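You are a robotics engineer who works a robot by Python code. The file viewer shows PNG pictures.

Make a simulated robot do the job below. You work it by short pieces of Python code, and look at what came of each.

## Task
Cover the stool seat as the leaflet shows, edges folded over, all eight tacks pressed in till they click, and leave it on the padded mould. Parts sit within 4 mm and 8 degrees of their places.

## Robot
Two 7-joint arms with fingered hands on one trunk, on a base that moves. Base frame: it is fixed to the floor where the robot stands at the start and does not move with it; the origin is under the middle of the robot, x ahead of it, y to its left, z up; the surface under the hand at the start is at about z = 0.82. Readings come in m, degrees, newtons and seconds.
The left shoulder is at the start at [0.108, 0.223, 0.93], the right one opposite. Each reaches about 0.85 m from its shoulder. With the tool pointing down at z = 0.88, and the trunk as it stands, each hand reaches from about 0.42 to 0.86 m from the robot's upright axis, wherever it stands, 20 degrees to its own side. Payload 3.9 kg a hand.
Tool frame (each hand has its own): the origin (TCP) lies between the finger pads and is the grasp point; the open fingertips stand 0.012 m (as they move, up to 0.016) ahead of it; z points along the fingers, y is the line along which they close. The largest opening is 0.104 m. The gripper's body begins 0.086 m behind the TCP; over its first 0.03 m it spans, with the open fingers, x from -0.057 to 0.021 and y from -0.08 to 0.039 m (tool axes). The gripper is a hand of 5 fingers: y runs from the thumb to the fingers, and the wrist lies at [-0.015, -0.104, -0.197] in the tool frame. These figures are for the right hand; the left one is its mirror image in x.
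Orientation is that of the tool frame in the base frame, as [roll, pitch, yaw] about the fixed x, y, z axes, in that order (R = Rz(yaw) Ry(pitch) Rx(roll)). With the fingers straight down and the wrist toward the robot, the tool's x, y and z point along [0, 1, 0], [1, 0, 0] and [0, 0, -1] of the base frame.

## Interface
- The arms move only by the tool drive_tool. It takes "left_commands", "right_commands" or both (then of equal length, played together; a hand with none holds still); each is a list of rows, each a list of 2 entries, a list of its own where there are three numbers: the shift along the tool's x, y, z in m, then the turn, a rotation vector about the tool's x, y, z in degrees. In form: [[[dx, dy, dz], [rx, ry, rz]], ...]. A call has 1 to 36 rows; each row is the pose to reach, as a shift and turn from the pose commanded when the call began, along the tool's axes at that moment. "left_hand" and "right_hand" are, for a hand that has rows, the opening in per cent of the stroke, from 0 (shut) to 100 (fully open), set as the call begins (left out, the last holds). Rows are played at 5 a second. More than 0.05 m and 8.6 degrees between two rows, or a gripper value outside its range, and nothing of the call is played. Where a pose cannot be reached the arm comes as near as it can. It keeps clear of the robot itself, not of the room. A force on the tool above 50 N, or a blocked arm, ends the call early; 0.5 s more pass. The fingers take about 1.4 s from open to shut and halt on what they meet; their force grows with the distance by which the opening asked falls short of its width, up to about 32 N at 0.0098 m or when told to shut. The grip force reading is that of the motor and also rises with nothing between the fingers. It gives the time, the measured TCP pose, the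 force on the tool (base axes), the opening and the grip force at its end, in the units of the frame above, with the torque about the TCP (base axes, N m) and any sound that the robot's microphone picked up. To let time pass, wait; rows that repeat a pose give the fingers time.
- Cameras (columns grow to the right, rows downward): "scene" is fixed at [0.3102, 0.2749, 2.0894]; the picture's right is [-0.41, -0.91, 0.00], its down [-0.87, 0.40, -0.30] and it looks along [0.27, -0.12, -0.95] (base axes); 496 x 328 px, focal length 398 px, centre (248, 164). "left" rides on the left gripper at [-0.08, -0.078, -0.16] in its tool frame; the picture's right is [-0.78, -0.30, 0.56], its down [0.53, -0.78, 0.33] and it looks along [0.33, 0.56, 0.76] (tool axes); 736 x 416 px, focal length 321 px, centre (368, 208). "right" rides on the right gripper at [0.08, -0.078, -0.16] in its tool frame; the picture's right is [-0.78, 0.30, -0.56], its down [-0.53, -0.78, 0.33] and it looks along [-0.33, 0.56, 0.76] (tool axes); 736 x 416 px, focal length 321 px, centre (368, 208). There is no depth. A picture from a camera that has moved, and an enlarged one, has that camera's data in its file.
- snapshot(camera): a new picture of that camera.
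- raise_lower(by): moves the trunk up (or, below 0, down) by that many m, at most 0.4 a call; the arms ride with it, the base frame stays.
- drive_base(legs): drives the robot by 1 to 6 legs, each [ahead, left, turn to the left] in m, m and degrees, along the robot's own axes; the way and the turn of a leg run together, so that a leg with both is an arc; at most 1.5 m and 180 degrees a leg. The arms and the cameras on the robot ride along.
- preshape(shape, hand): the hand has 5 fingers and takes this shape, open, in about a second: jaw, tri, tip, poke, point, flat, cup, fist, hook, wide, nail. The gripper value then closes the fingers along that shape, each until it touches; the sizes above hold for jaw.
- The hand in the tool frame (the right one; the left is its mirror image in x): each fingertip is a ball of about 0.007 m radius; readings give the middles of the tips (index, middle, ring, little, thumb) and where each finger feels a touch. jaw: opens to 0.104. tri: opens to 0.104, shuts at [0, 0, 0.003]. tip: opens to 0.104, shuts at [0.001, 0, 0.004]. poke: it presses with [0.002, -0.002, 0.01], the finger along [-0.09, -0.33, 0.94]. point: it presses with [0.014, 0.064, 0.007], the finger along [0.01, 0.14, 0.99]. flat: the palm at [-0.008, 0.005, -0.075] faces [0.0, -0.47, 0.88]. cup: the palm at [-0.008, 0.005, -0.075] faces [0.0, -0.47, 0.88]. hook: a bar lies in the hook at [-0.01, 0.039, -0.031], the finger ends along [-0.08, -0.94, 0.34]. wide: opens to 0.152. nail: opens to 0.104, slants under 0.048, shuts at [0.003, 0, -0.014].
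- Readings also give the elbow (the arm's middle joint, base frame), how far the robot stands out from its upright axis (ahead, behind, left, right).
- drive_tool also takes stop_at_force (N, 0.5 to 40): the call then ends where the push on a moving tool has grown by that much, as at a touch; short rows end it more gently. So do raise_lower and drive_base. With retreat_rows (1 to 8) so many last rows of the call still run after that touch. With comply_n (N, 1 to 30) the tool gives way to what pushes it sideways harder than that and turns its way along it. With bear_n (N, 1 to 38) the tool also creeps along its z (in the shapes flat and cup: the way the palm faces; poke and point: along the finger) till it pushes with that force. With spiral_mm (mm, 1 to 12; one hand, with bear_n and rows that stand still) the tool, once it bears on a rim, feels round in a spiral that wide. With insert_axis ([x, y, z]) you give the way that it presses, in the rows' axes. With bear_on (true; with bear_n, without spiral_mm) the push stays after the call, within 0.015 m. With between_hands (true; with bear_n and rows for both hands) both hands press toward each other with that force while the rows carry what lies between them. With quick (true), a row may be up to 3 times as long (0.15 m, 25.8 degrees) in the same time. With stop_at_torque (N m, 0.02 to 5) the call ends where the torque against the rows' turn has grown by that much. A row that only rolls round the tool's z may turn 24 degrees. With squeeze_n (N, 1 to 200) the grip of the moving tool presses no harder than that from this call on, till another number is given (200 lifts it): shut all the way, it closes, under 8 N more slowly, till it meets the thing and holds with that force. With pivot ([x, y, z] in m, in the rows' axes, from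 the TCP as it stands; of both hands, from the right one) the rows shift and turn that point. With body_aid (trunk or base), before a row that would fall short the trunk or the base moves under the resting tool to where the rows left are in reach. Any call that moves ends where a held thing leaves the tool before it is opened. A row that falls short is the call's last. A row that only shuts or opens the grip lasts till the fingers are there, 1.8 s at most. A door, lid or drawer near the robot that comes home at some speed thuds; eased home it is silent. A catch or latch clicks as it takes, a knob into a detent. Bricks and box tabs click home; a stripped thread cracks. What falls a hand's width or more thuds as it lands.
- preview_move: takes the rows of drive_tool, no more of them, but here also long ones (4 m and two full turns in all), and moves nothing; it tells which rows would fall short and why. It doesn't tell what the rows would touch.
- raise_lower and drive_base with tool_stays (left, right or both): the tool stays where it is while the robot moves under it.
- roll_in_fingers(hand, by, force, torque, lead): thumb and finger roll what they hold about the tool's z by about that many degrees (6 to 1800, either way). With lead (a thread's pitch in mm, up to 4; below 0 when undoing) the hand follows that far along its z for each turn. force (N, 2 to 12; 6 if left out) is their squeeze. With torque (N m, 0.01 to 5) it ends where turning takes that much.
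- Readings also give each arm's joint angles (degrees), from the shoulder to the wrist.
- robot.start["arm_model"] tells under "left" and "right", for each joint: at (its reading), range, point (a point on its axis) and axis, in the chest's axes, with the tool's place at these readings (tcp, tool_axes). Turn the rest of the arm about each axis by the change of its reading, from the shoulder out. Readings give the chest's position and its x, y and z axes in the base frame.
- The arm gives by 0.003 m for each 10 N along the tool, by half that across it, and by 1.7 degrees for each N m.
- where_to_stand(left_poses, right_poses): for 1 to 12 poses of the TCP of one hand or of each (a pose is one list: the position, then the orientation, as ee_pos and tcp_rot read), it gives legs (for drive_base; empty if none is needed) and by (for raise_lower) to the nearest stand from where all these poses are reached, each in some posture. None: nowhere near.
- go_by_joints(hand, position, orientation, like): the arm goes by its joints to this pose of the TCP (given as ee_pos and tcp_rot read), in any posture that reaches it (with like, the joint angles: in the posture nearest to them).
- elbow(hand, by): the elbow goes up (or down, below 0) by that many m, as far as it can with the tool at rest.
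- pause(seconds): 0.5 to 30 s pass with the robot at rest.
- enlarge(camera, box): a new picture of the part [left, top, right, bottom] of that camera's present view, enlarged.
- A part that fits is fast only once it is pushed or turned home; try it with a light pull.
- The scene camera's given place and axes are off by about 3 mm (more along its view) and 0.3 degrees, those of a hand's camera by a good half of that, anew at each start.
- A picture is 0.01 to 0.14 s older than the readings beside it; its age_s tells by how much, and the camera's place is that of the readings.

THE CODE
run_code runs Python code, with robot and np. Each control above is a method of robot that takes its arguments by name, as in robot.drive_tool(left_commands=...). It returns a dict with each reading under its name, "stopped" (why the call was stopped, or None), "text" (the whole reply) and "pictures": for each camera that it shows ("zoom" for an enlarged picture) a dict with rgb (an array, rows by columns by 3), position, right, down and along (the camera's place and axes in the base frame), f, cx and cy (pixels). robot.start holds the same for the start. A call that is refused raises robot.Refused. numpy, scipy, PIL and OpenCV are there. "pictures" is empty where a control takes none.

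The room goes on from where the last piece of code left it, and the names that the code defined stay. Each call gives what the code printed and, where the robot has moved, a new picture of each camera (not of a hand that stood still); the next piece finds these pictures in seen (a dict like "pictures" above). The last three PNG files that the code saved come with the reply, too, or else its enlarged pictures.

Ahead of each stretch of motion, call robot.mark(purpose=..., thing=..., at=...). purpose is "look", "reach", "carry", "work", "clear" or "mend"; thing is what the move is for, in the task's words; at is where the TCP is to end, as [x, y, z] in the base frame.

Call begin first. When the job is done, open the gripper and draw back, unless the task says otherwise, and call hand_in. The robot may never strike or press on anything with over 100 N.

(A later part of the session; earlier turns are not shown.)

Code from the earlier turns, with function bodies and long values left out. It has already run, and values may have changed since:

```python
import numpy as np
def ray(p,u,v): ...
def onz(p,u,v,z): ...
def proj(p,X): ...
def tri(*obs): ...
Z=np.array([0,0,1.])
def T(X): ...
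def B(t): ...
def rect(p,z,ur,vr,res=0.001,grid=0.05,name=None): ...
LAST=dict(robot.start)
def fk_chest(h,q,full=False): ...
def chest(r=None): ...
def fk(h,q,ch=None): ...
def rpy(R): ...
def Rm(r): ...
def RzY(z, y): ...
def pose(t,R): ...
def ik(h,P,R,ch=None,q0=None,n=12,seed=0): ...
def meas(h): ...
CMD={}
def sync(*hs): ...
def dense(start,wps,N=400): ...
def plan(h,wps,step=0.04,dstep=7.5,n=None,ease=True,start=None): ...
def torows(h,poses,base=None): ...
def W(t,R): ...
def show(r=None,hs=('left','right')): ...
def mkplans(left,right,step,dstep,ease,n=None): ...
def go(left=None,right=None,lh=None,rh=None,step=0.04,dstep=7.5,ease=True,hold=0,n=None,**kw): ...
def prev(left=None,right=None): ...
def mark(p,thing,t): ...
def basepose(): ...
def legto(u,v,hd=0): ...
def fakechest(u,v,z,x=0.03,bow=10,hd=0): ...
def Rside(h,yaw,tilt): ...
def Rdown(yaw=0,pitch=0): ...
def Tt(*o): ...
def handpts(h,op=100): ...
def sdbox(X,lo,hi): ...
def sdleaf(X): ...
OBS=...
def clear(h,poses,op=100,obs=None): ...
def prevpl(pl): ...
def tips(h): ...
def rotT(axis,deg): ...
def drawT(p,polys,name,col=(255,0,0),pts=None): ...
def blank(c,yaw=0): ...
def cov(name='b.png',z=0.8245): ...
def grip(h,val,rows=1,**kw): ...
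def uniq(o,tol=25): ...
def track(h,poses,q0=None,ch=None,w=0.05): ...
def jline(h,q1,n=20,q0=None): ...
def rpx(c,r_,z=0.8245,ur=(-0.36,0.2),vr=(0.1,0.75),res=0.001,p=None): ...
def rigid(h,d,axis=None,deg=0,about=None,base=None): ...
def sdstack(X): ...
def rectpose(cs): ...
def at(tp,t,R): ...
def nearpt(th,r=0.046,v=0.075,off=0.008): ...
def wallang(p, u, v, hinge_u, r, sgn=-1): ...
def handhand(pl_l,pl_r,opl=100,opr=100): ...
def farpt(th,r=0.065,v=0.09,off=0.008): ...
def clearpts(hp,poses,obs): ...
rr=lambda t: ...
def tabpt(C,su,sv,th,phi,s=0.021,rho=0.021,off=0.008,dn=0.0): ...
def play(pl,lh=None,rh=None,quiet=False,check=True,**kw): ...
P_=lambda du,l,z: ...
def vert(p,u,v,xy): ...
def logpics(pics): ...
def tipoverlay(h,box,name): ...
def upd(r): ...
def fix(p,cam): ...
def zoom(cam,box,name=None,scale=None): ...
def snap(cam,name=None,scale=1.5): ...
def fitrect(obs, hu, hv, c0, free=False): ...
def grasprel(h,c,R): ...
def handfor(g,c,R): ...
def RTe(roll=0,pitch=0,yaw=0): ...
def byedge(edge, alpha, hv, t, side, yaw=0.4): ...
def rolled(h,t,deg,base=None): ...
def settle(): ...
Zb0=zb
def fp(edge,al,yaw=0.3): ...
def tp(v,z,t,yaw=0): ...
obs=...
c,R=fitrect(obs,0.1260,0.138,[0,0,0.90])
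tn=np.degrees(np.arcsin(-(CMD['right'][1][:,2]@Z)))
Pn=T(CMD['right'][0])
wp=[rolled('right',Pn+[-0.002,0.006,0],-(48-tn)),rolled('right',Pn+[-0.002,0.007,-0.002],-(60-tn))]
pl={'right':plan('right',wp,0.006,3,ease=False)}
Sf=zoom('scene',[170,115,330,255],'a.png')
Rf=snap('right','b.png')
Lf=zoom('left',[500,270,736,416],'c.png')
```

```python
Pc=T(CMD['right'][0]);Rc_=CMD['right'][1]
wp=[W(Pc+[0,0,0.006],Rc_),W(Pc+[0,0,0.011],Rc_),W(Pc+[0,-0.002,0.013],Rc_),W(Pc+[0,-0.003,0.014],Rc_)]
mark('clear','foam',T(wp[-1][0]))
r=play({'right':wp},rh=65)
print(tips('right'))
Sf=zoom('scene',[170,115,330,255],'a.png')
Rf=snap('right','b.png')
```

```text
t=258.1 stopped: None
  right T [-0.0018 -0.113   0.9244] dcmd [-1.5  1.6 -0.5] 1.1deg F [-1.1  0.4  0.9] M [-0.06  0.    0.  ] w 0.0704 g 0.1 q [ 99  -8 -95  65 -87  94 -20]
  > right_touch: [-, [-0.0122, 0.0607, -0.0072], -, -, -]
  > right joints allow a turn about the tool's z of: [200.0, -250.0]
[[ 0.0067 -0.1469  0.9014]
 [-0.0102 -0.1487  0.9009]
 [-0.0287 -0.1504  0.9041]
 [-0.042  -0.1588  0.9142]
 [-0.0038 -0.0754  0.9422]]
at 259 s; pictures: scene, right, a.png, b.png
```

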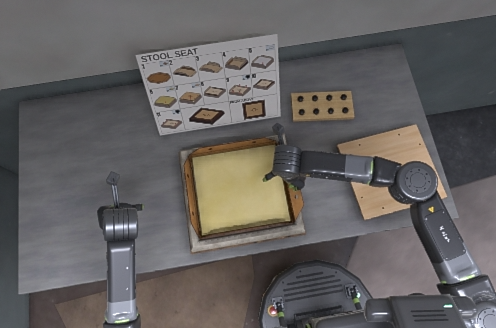

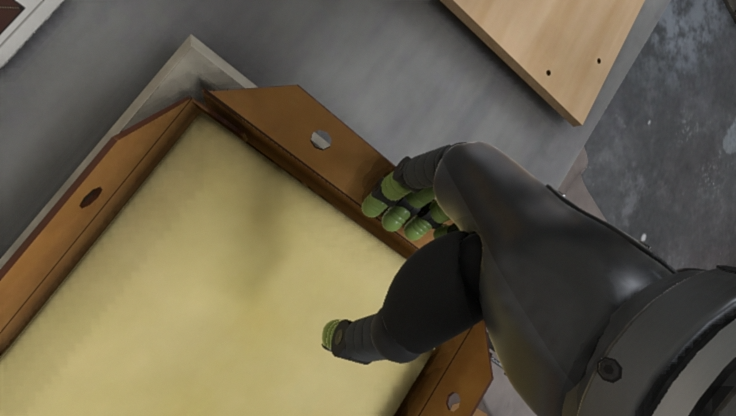

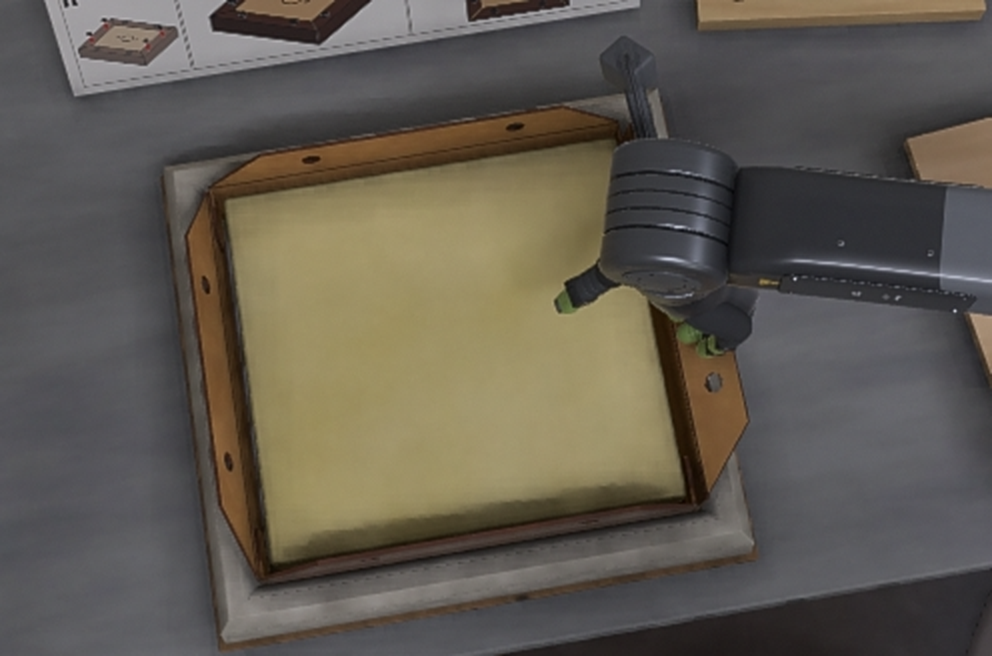

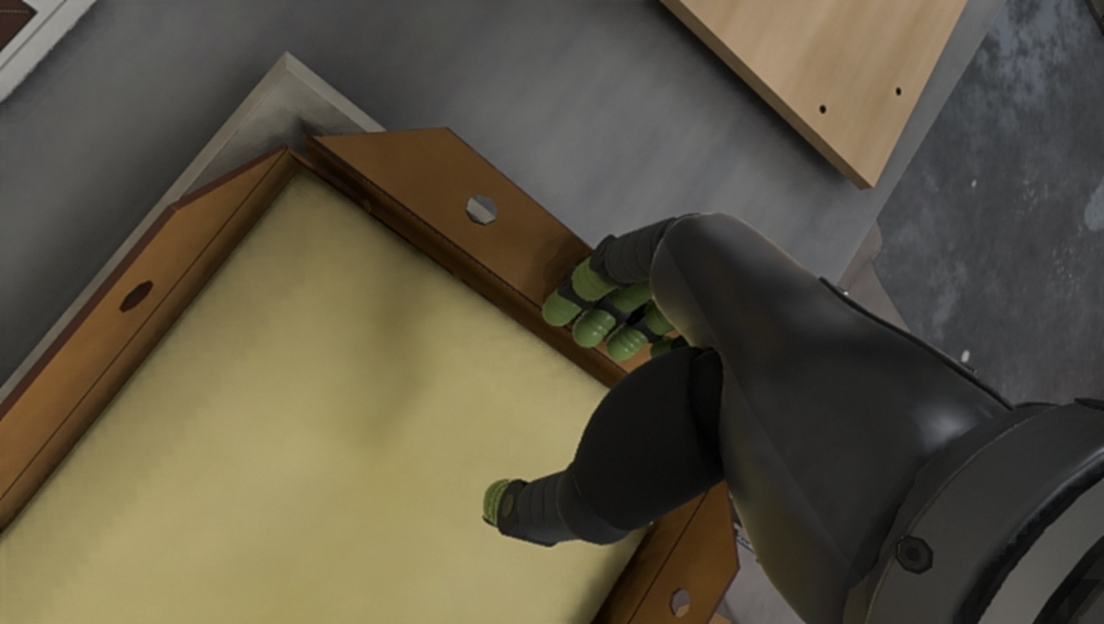

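```python
z1=zoom('right',[150,70,270,160],'a.png')
z2=zoom('scene',[190,135,230,165],'b.png')
z3=zoom('scene',[265,205,305,235],'c.png')
```

```text
at 259 s; pictures: a.png, b.png, c.png
```

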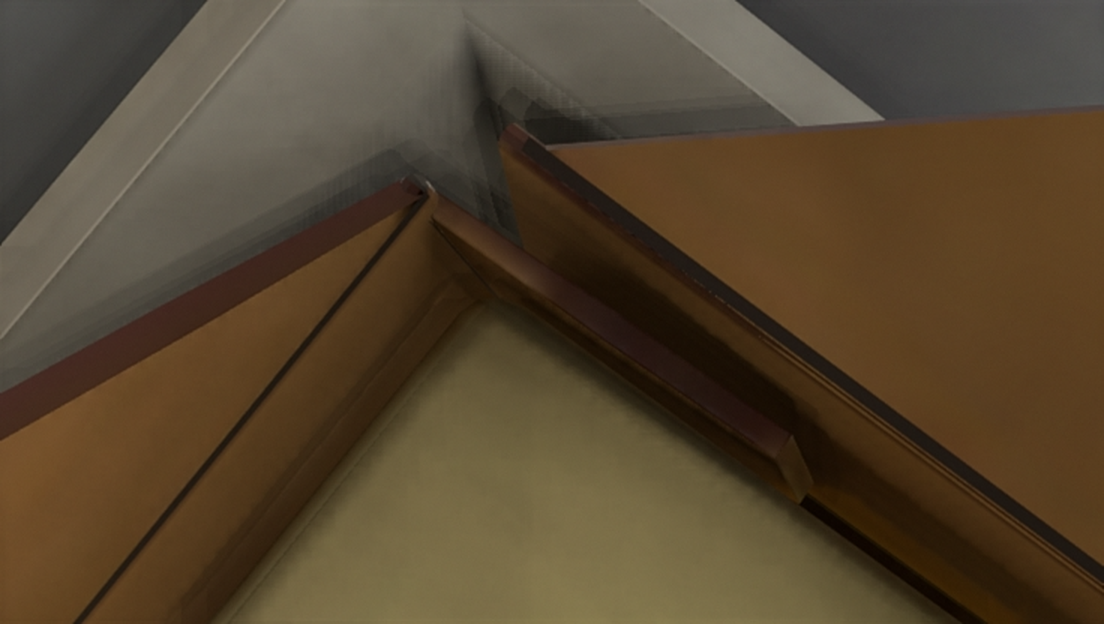

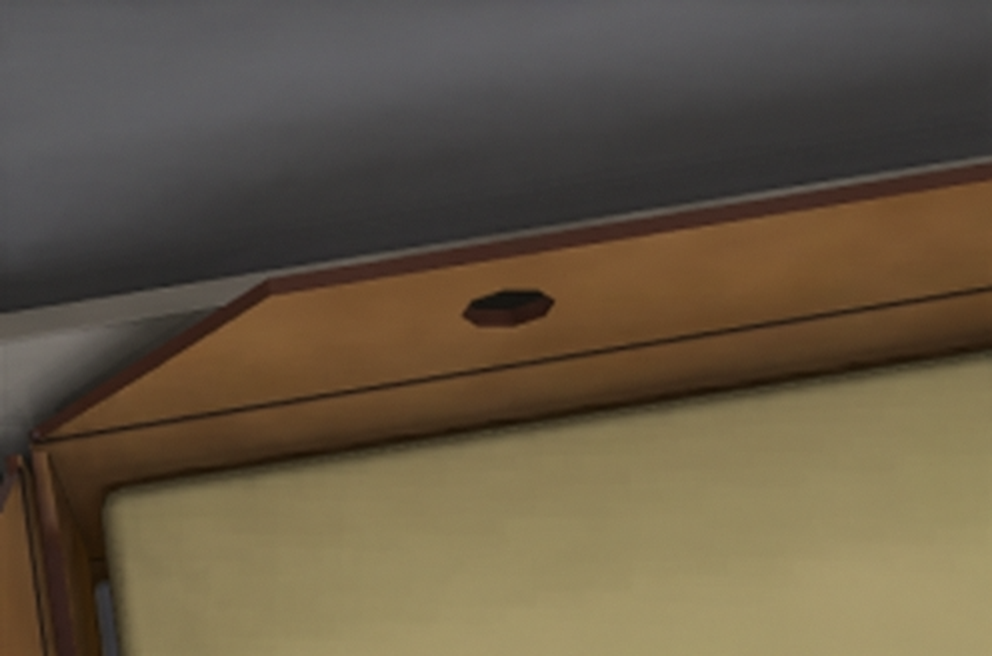

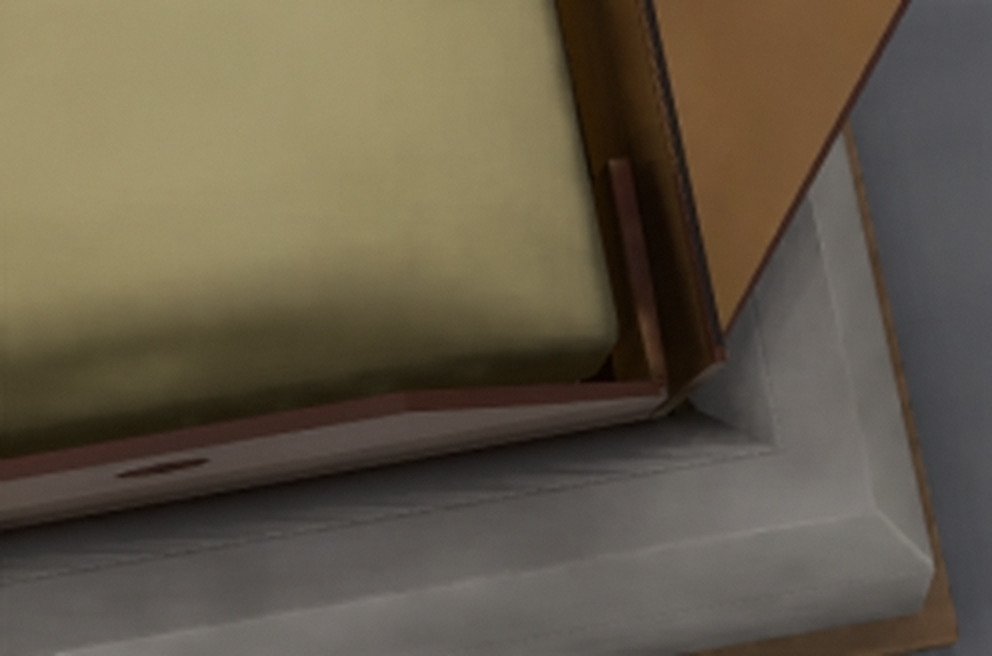

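```python
z4=zoom('scene',[190,215,230,245],'a.png')
z5=zoom('scene',[255,125,295,155],'b.png')
Zs=zoom('scene',[325,110,465,225],'c.png')
```

```text
at 259 s; pictures: a.png, b.png, c.png
```

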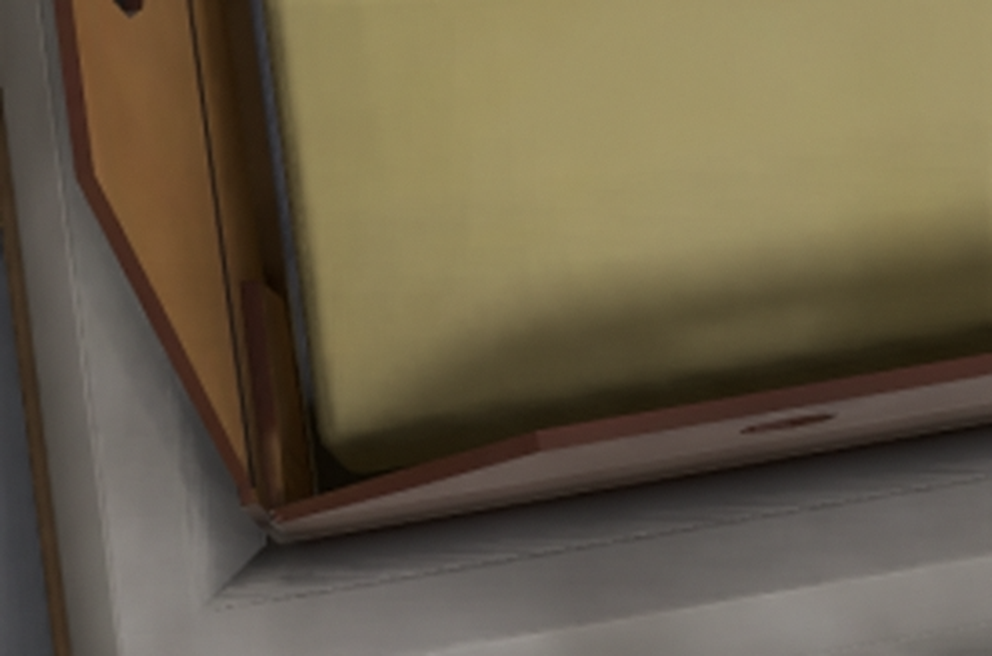

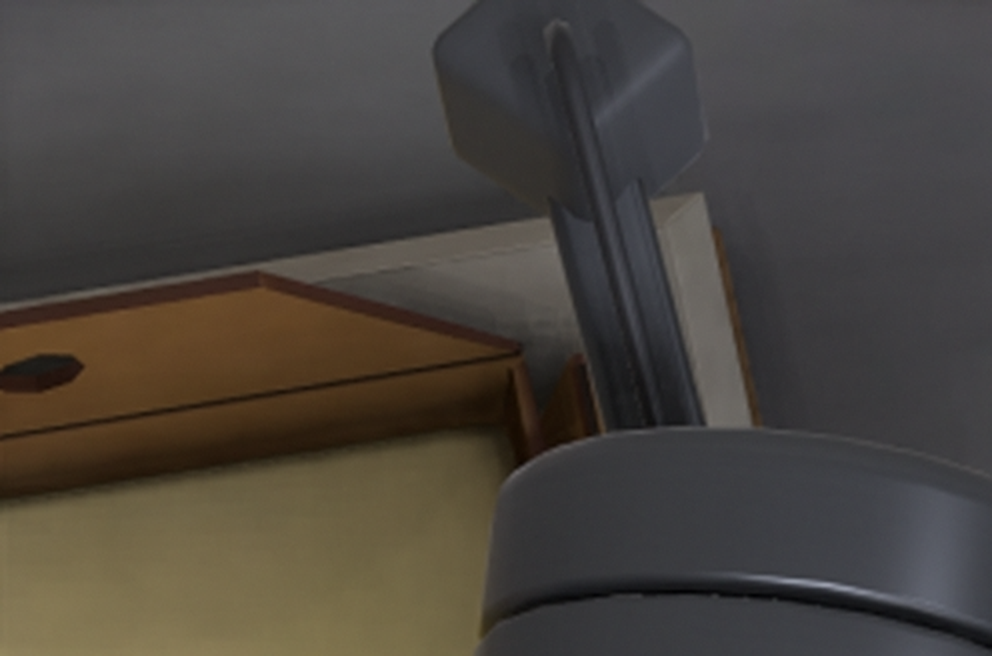

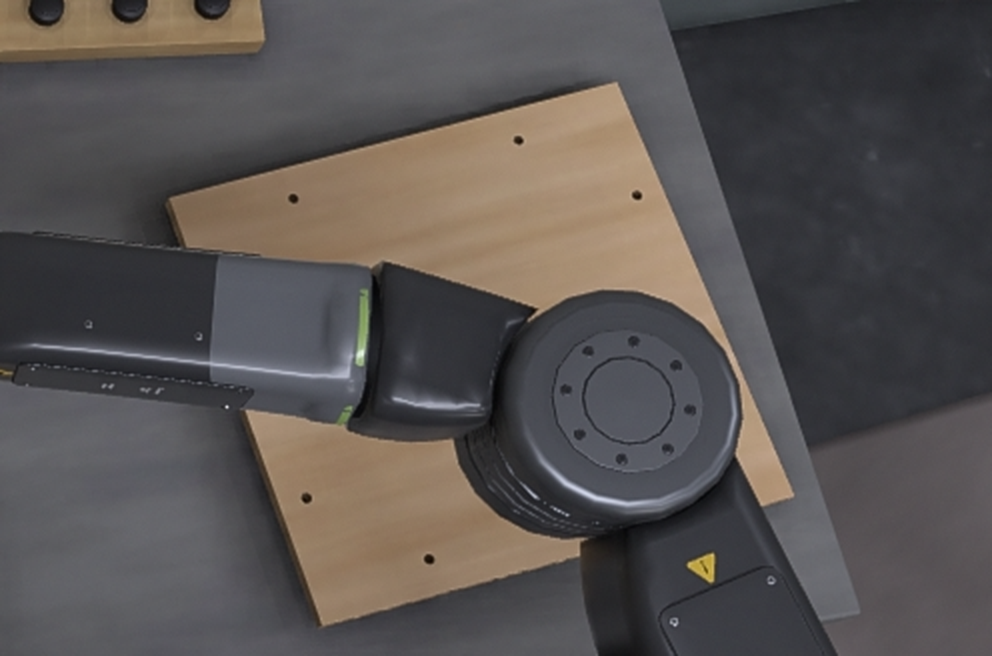

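```python
zf=0.867
fc=np.array([T(onz(z5,505,424,zf)),T(onz(z2,102,490,zf)),T(onz(z4,322,446,zf)),T(onz(z3,619,342,zf))]);print(fc,rectpose(fc))
bc=np.array([T(onz(z5,514,356,0.883)),T(onz(z2,42,442,0.883)),T(onz(z4,276,512,0.883)),T(onz(z3,655,385,0.883))]);print(bc,rectpose(bc))
print('rim inner chamfer corners',T(onz(z4,213,603,0.871)),T(onz(z3,775,447,0.871)))
cs=np.array([T(onz(Zs,615,82,0.846)),T(onz(Zs,168,198,0.846)),T(onz(Zs,322,624,0.846)),T(onz(Zs,794,495,0.846))]);print(cs,rectpose(cs))
hs=np.array([T(onz(Zs,*p,0.846)) for p in[(293,199),(518,140),(637,195),(307,497),(429,559)]]);print(hs)
cB,ya,yb,_,_=rectpose(cs);Rb_=RTe(0,0,(ya+yb)/2);print((hs-cB)@Rb_)
# right cam
print('R cam FR',T(onz(Zb0,277,14,0.846)),'holes',T(onz(Zb0,240,268,0.846)),T(onz(Zb0,467,227,0.846)),'vent',T(onz(Zb0,483,511,0.846)),'ring',T(onz(Zb0,428,572,0.846)))
print('now', T(onz(Rf,864,189,0.846)),T(onz(Rf,822,109,0.846)),T(onz(Rf,898,91,0.846)))
```

```text
[[ 0.1295 -0.1378  0.867 ]
 [ 0.13    0.1372  0.867 ]
 [-0.1242  0.1379  0.867 ]
 [-0.1245 -0.1377  0.867 ]] (array([ 0.0027, -0.0001,  0.867 ]), np.float64(-0.08699373178149603), np.float64(-0.07557207555265934), np.float64(0.2541186703079594), np.float64(0.27527483513439005))
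[[ 0.1342 -0.139   0.883 ]
 [ 0.1332  0.1435  0.883 ]
 [-0.1344  0.1438  0.883 ]
 [-0.1335 -0.1393  0.883 ]] (array([-0.0001,  0.0023,  0.883 ]), np.float64(0.004199148849178489), np.float64(0.1996383890768898), np.float64(0.2676608672272849), np.float64(0.28278909423703974))
rim inner chamfer corners [-0.1437  0.1552  0.871 ] [-0.1432 -0.1558  0.871 ]
[[ 0.1294 -0.623   0.846 ]
 [ 0.1017 -0.3444  0.846 ]
 [-0.1559 -0.3702  0.846 ]
 [-0.129  -0.6493  0.846 ]] (array([-0.0134, -0.4967,  0.846 ]), np.float64(5.7679072094693336), np.float64(5.5946899567805515), np.float64(0.2592864550536556), np.float64(0.2802408069969969))
[[ 0.0891 -0.4162  0.846 ]
 [ 0.1032 -0.556   0.846 ]
 [ 0.0583 -0.615   0.846 ]
 [-0.0851 -0.3799  0.846 ]
 [-0.1304 -0.4379  0.846 ]]
[[ 0.11    0.07    0.    ]
 [ 0.1101 -0.0705  0.    ]
 [ 0.0597 -0.1248  0.    ]
 [-0.0597  0.1234  0.    ]
 [-0.1106  0.0701  0.    ]]
R cam FR [ 0.1258 -0.6204  0.846 ] holes [ 0.1006 -0.5522  0.846 ] [ 0.0556 -0.6105  0.846 ] vent [-0.0119 -0.5333  0.846 ] ring [-0.0157 -0.4941  0.846 ]
now [-0.1537 -0.3577  0.846 ] [-0.0889 -0.373   0.846 ] [-0.1339 -0.432   0.846 ]
at 259 s; pictures: none, as the robot has not moved
```

```python
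z6=zoom('scene',[190,150,214,166],'a.png')
z7=zoom('scene',[194,216,218,232],'b.png')
z8=zoom('right',[400,340,500,416],'c.png')
```

```text
at 259 s; pictures: a.png, b.png, c.png
```

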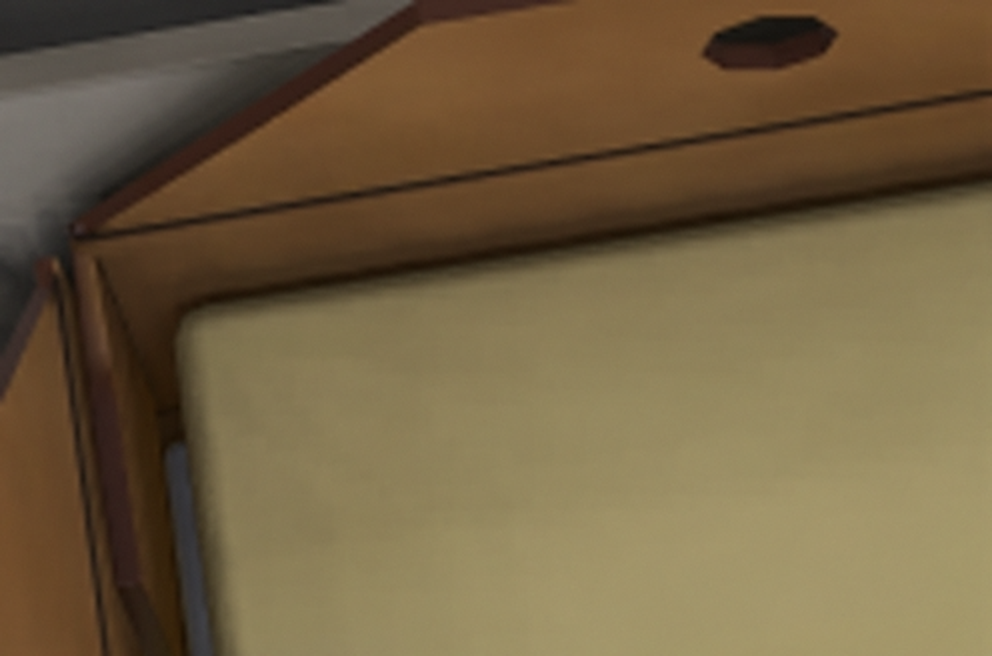

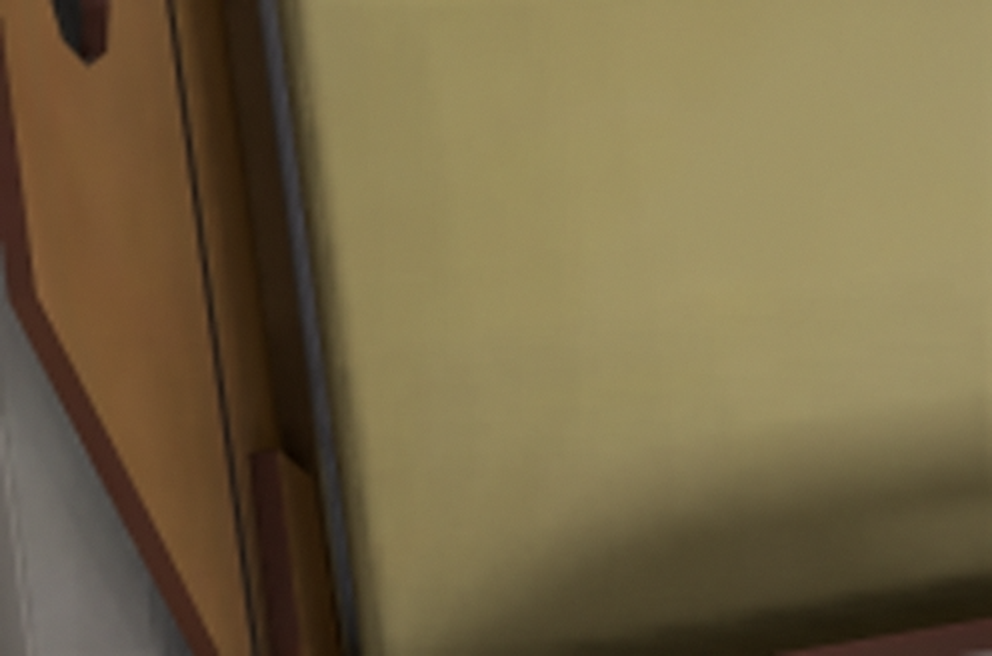

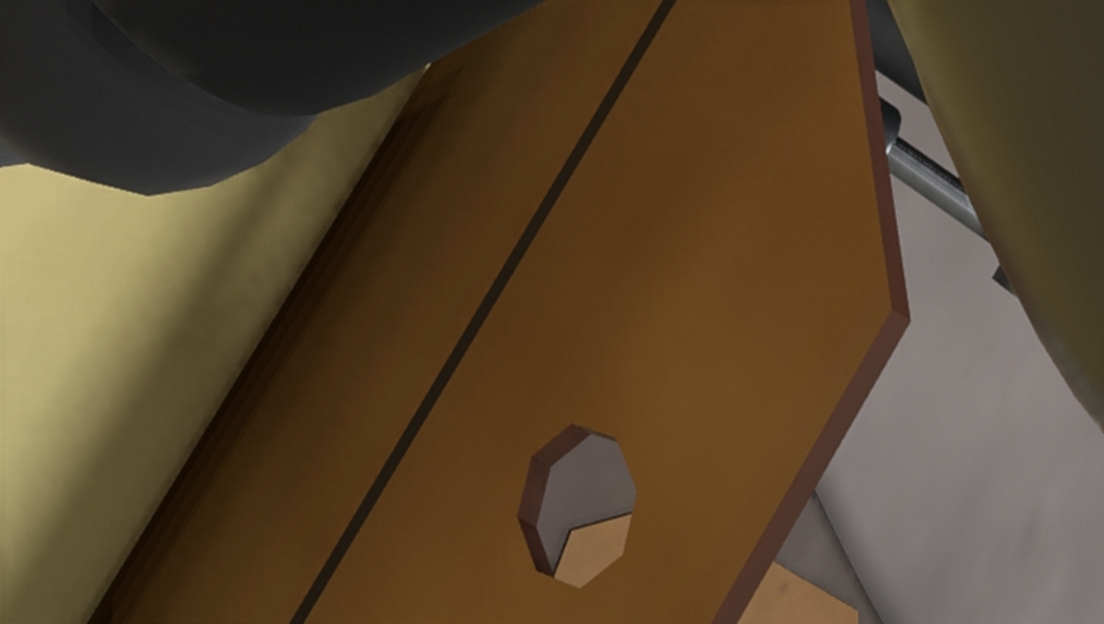

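```python
print('wad FL',T(onz(z6,165,441,0.840)),'left edge',T(onz(z6,192,650,0.840)),T(onz(z7,262,10,0.840)),T(onz(z7,340,620,0.840)))
print('floor crease at far wall',T(onz(z6,165,411,0.835)),T(onz(z6,165,411,0.838)))
print('foam FL',T(onz(z6,176,305,0.865)),'far edge',T(onz(z6,600,245,0.866)),'left edge',T(onz(z6,215,650,0.865)),T(onz(z7,283,10,0.865)),T(onz(z7,360,620,0.865)))
print('far crease',T(onz(z6,600,156,0.883)),'left crease',T(onz(z6,100,600,0.883)),T(onz(z7,205,250,0.883)))
print('scene cam',T(z6['position']))
```

```text
wad FL [0.1254 0.1425 0.84  ] left edge [0.1026 0.1426 0.84  ] [-0.052  0.142  0.84 ] [-0.1128  0.1422  0.84  ]
floor crease at far wall [0.1304 0.1426 0.835 ] [0.1294 0.1423 0.838 ]
foam FL [0.1311 0.1373 0.865 ] far edge [0.13  0.094 0.866] left edge [0.0941 0.1379 0.865 ] [-0.0573  0.1377  0.865 ] [-0.1169  0.138   0.865 ]
far crease [0.1334 0.0917 0.883 ] left crease [0.0954 0.1469 0.883 ] [-0.0825  0.1463  0.883 ]
scene cam [-0.3014  0.0252  2.0894]
at 259 s; pictures: none, as the robot has not moved
```

```python
sync()
Rr_=CMD['right'][1]
iR=np.array(LAST['right_fingertips'][0]);print(iR,tips('right'))
wr=[at(iR,[0.007,-0.150,0.920],Rr_),at(iR,[0.007,-0.162,0.940],Rr_),at(iR,[0.007,-0.185,0.935],Rr_),at(iR,[0.007,-0.187,0.905],Rr_),at(iR,[0.007,-0.172,0.884],Rr_),at(iR,[0.007,-0.164,0.8815],Rr_)]
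RL=Rdown(-15,0)
iL=np.array([-0.0065,0.0325,0.0045])
wl=[W([0.04,0.17,1.02],Rdown(25,0)),at(iL,[0.155,0.03,0.975],Rdown(-12,0)),at(iL,[0.162,0.012,0.93],RL),at(iL,[0.158,0.012,0.895],RL),at(iL,[0.151,0.012,0.8815],RL)]
pl=mkplans(wl,wr,0.03,6.5,True)
prevpl(pl)
clear('left',pl['left'],50,{k:OBS[k] for k in('mould','leaflet')});clear('right',pl['right'],65,{k:OBS[k] for k in('mould','leaflet')})
handhand(pl['left'],pl['right'],50,65)
print([np.round(q) for _,q in track('left',pl['left'])][-1])
print(T(pl['left'][-1][0]+pl['left'][-1][1]@np.array([-0.08,-0.078,-0.16])),T(pl['right'][-1][0]+pl['right'][-1][1]@np.array([0.08,-0.078,-0.16])))
```

```text
[0.0066 0.0411 0.0037] [[ 0.0067 -0.1469  0.9014]
 [-0.0102 -0.1487  0.9009]
 [-0.0287 -0.1504  0.9041]
 [-0.042  -0.1588  0.9142]
 [-0.0038 -0.0754  0.9422]]
every row is in reach
left 21 {'mould': (0.004, 20, [-0.006, 0.033, 0.004]), 'leaflet': (0.0911, 19, [0.046, 0.048, -0.035])}
right 21 {'mould': (0.0031, 20, [-0.011, 0.041, 0.004]), 'leaflet': (0.2344, 20, [0.007, 0.044, -0.006])}
hand-hand (0.0421, 17, [-0.085, -0.085, -0.17], [-0.015, -0.104, -0.197])
[ 72.  48. -66.  84.  63. -61.  19.]
[ 0.0252 -0.0304  1.046 ] [ 0.076  -0.1357  1.0835]
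at 259 s; pictures: scene
```

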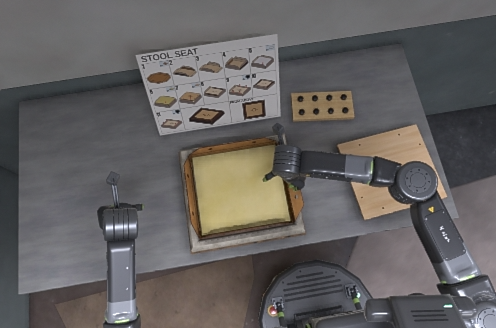

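```python
wl=[W([0.04,0.18,1.02],Rdown(25,0)),at(iL,[0.155,0.05,0.975],Rdown(-12,0)),at(iL,[0.162,0.035,0.93],RL),at(iL,[0.158,0.035,0.895],RL),at(iL,[0.151,0.035,0.8820],RL)]
pl=mkplans(wl,wr,0.03,6.5,True)
mark('reach','cover walls (to centre the foam)',T(wl[-1][0]))
r=play(pl)
print(tips('left'),tips('right'))
Sf=zoom('scene',[170,115,330,255],'a.png')
Rf=snap('right','b.png');Lf=snap('left','c.png')
```

```text
t=264.1 stopped: None
  left T [0.1228 0.0505 0.8876] dcmd [1.5 0.8 1.1] 0.2deg F [ 0.1 -0.5  0.1] M [-0.01 -0.   -0.02] w 0.0517 g 0.0 q [ 65  48 -54  85  61 -65  14]
  right T [-0.0027 -0.1293  0.9052] dcmd [-1.2  0.8  0.7] 0.1deg F [ 0.1 -0.2  0.3] M [0.   0.   0.01] w 0.0693 g 0.0 q [ 96  -5 -96  69 -89  92 -19]
  > left joints allow a turn about the tool's z of: [70.0, -130.0]
  > right joints allow a turn about the tool's z of: [290.0, -250.0]
[[0.152  0.0359 0.8831]
 [0.1581 0.0519 0.8832]
 [0.163  0.068  0.8876]
 [0.1675 0.0823 0.8991]
 [0.0897 0.0592 0.8848]] [[ 0.0058 -0.1631  0.8821]
 [-0.0121 -0.164   0.8825]
 [-0.0296 -0.1667  0.8849]
 [-0.0429 -0.175   0.895 ]
 [-0.0047 -0.0917  0.9231]]
at 264 s; pictures: scene, right, left, a.png, b.png, c.png
```

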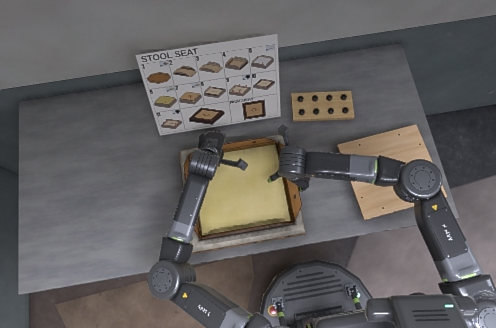

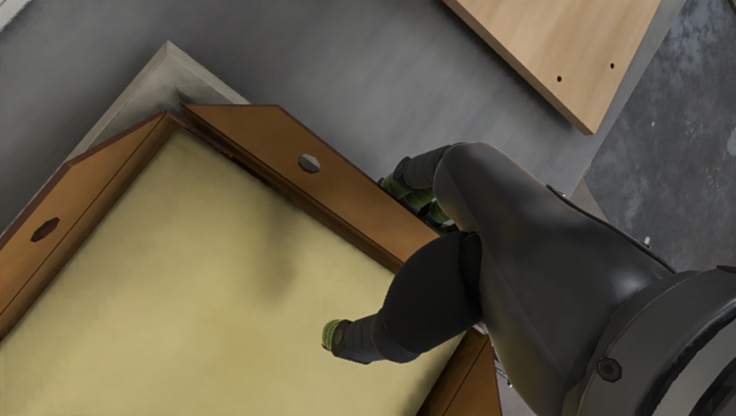

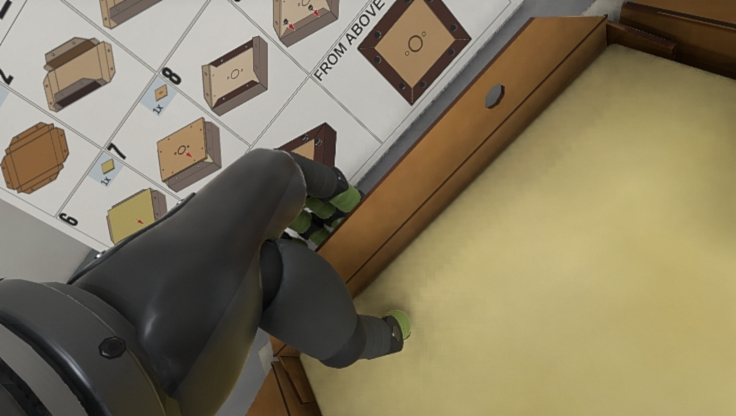

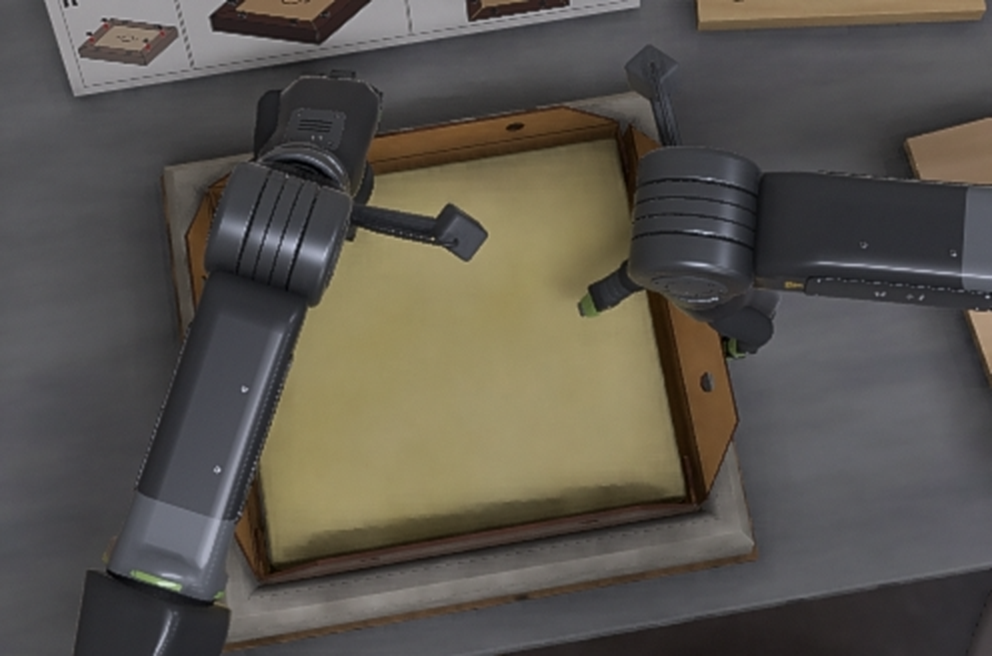

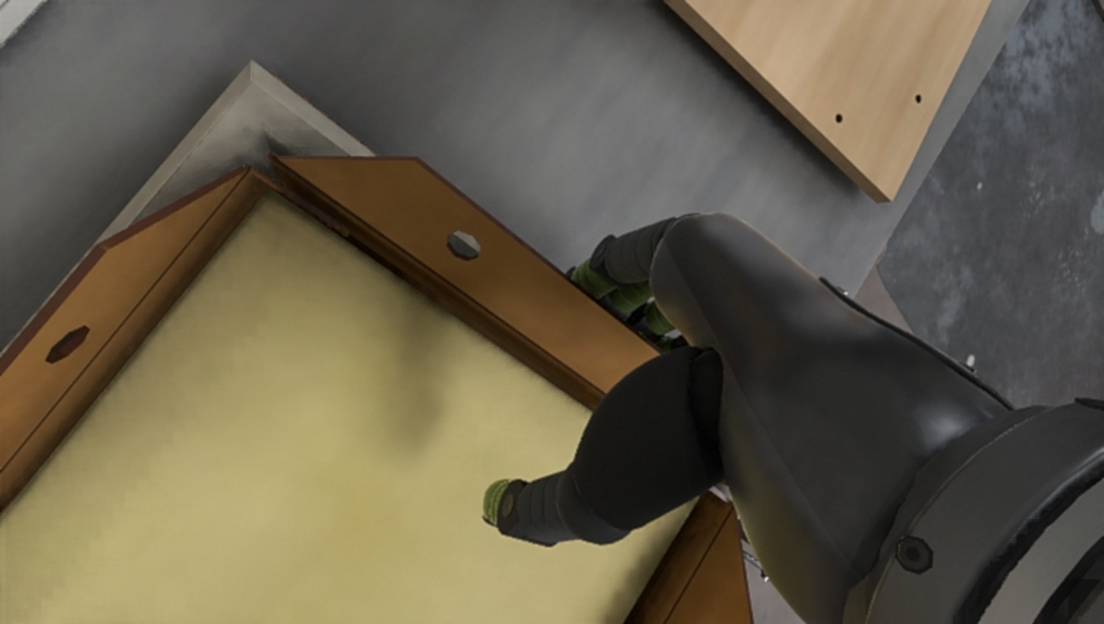

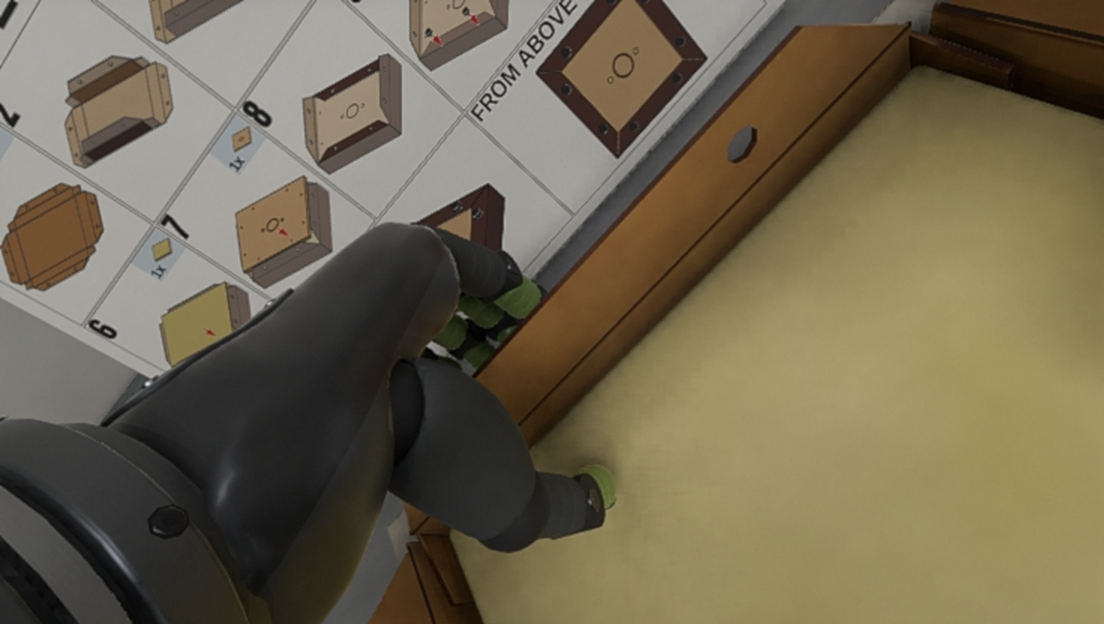

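```python
sync()
wl=[rigid('left',[-0.0185,0,-0.001])];wr=[rigid('right',[0,0.0165,-0.0005])]
mark('work','cover walls (to centre the foam)',T(wl[-1][0]))
r=go(left=wl,right=wr,step=0.005,ease=False,stop_at_force=8)
print(tips('left')[0],tips('right')[0])
z3=zoom('scene',[265,205,305,235],'a.png')
z4=zoom('scene',[190,215,230,245],'b.png')
z5=zoom('scene',[255,125,295,155],'c.png')
```

```text
t=266.0 stopped: None
  left T [0.1012 0.0502 0.8871] dcmd [-3.1 -0.3  0.5] 0.0deg F [ 2.   0.7 -0.6] M [-0.01 -0.01  0.03] w 0.0521 g 0.0 q [ 63  51 -54  90  61 -65  16]
  right T [-0.0017 -0.1138  0.9036] dcmd [ 0.9 -1.  -1.1] 0.0deg F [ 0.1 -1.2 -0.5] M [-0.01  0.01  0.02] w 0.0699 g 0.0 q [ 96  -8 -96  65 -89  92 -20]
  > left_touch: [[-0.0071, 0.0278, 0.0049], -, -, -, -]
  > right_touch: [[0.006, 0.036, 0.0056], [-0.0106, 0.0351, 0.0046], -, -, -]
  > left joints allow a turn about the tool's z of: [90.0, -150.0]
  > right joints allow a turn about the tool's z of: [80.0, -250.0]
[0.132  0.0361 0.8836] [ 0.0064 -0.1476  0.8805]
at 266 s; pictures: scene, right, left, a.png, b.png, c.png
```

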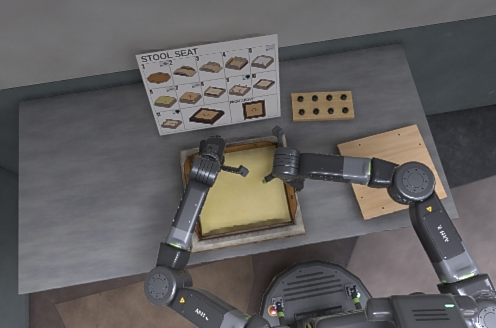

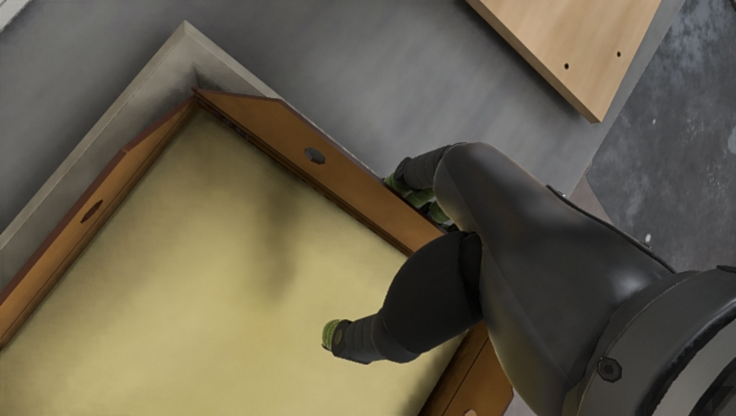

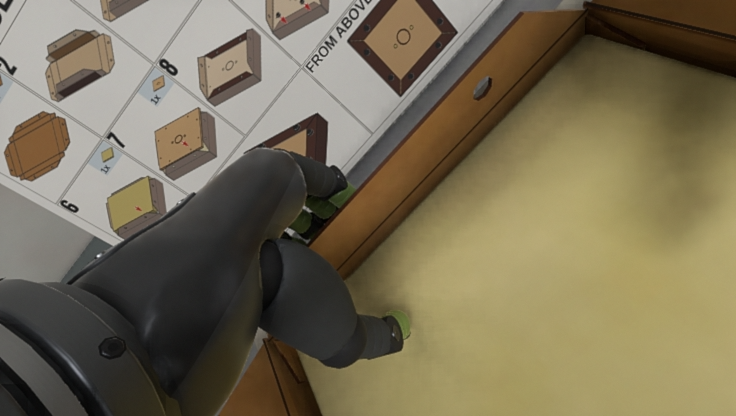

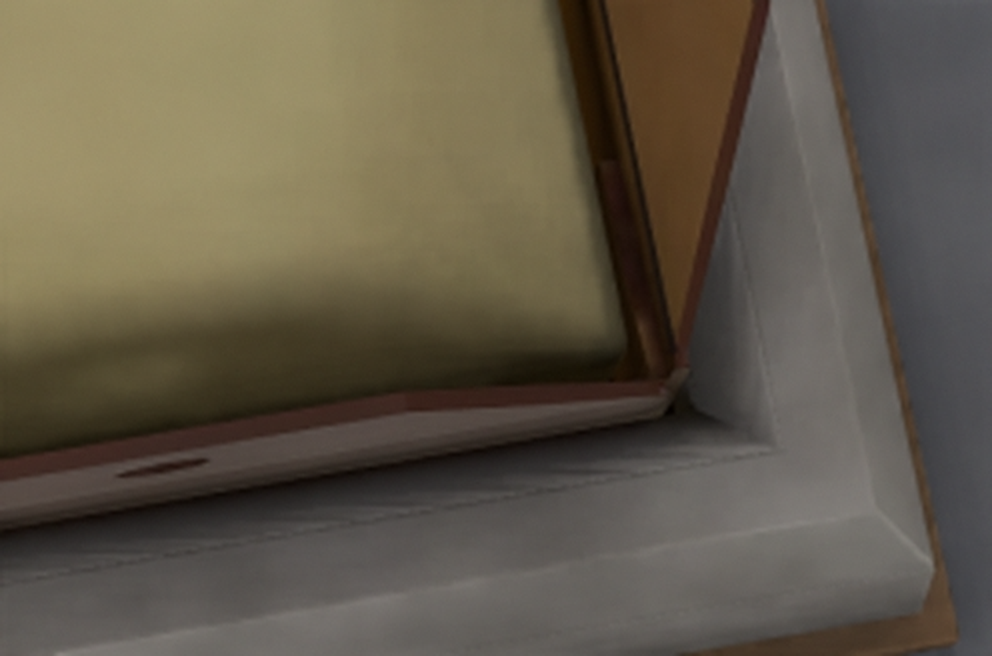

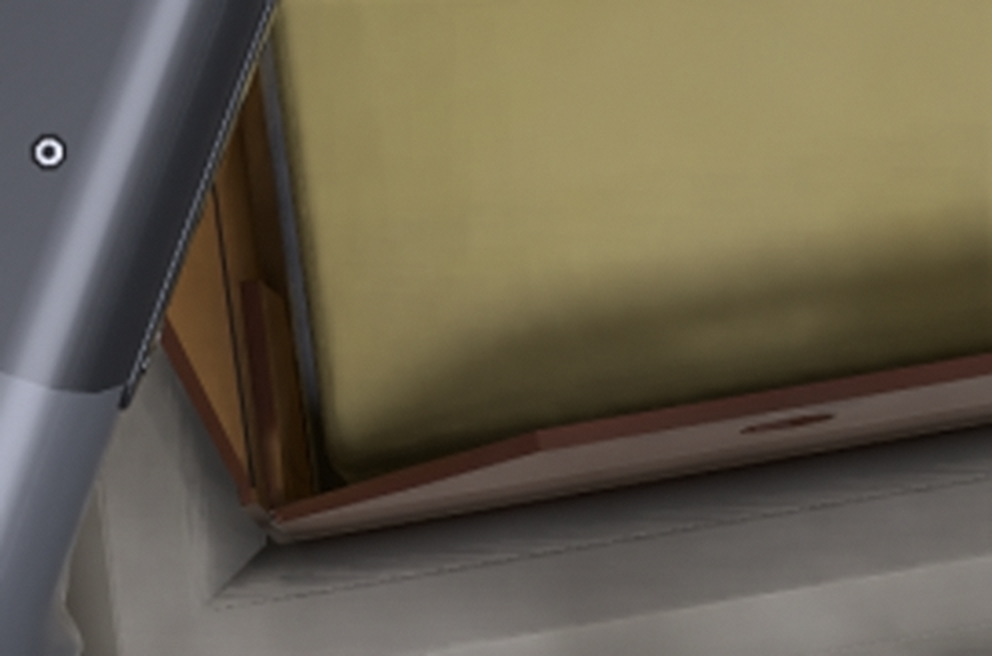

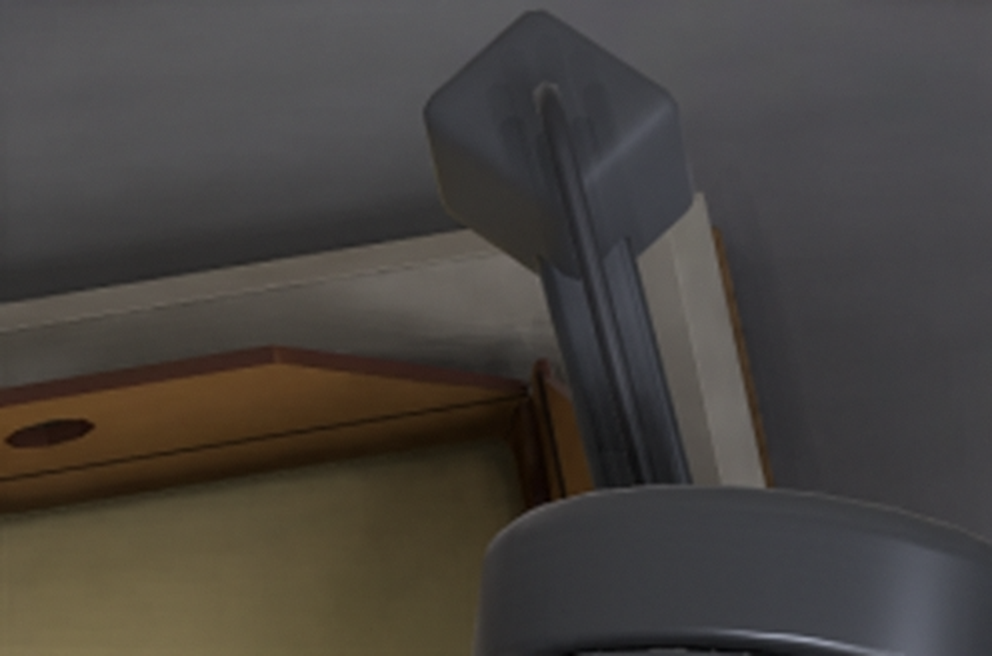

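```python
sync()
RL0=Rdown(0,0)
wl=[rigid('left',[0.018,0,0.004]),rigid('left',[0.02,0,0.055]),W([0.08,0.04,0.965],Rdown(-10,0)),W([-0.025,0.02,0.955],Rdown(-5,0))]
wr=[rigid('right',[0,-0.03,0.002]),rigid('right',[0,-0.052,0.012]),rigid('right',[0,-0.07,0.055]),W([0.005,-0.40,0.98],Rside('right',-3,50)),W([0.0,-0.62,0.96],Rside('right',-5.7,45))]
pl=mkplans(wl,wr,0.04,6.5,True)
prevpl(pl)
clear('left',pl['left'],50,{k:OBS[k] for k in('mould','leaflet')});clear('right',pl['right'],65,{k:OBS[k] for k in('mould','leaflet','table')})
handhand(pl['left'],pl['right'],50,65)
print(np.array([T(p[0]) for p in pl['right'][:6]]))
```

```text
every row is in reach
left 16 {'mould': (0.0058, 0, [0.011, 0.033, 0.004]), 'leaflet': (0.0977, 1, [0.046, 0.048, -0.035])}
right 16 {'mould': (0.0031, 0, [-0.011, 0.041, 0.004]), 'leaflet': (0.2346, 0, [0.007, 0.044, -0.006]), 'table': (0.0501, 0, [-0.011, 0.041, 0.004])}
hand-hand (0.0665, 0, [-0.085, -0.085, -0.17], [-0.015, -0.093, -0.183])
[[-0.0017 -0.1343  0.9046]
 [-0.0017 -0.1678  0.918 ]
 [-0.0017 -0.1796  0.9532]
 [-0.0011 -0.2128  0.9667]
 [ 0.0004 -0.2496  0.9723]
 [ 0.002  -0.2866  0.9758]]
at 266 s; pictures: scene
```

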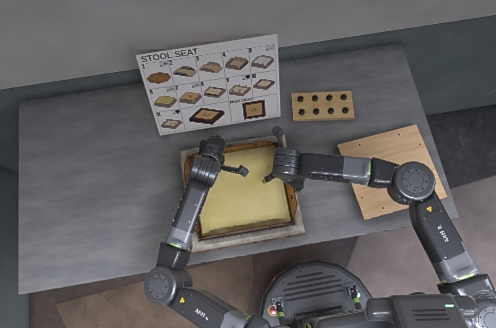

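```python
mark('reach','foam (to centre it) and board',[-0.025,0.02,0.955])
r=play(pl,quiet=True)
r=upd(robot.preshape(shape='flat',hand='left'));show(r);sync()
print(LAST['left_fingertips']);print(tips('left'))
Sf=zoom('scene',[170,115,330,255],'a.png')
Rf=snap('right','b.png');Lf=snap('left','c.png')
```

```text
t=271.4 stopped: None
  left T [-0.0239  0.0207  0.9548] dcmd [ 1.1  0.7 -0.2] 0.5deg F [0.2 0.1 0.6] M [0.04 0.01 0.  ] w 0.0961 g 0.0 q [ 64  64 -51 124  58 -81  47]
  right T [ 0.0008 -0.6195  0.96  ] dcmd [0.8 0.5 0. ] 0.2deg F [-0.1  0.6  0.1] M [0.01 0.04 0.03] w 0.0696 g 0.0 q [ 95  67 -86  85 -82  93 -77]
[[-0.0113, 0.0936, -0.0221], [0.0113, 0.1, -0.0128], [0.0319, 0.0918, -0.0173], [0.0531, 0.0717, -0.0318], [-0.0474, 0.053, -0.0468]]
[[ 0.0684  0.0013  0.9765]
 [ 0.0767  0.0233  0.9673]
 [ 0.0703  0.0445  0.972 ]
 [ 0.0521  0.0672  0.9867]
 [ 0.025  -0.0314  1.0011]]
at 271 s; pictures: scene, right, left, a.png, b.png, c.png
```

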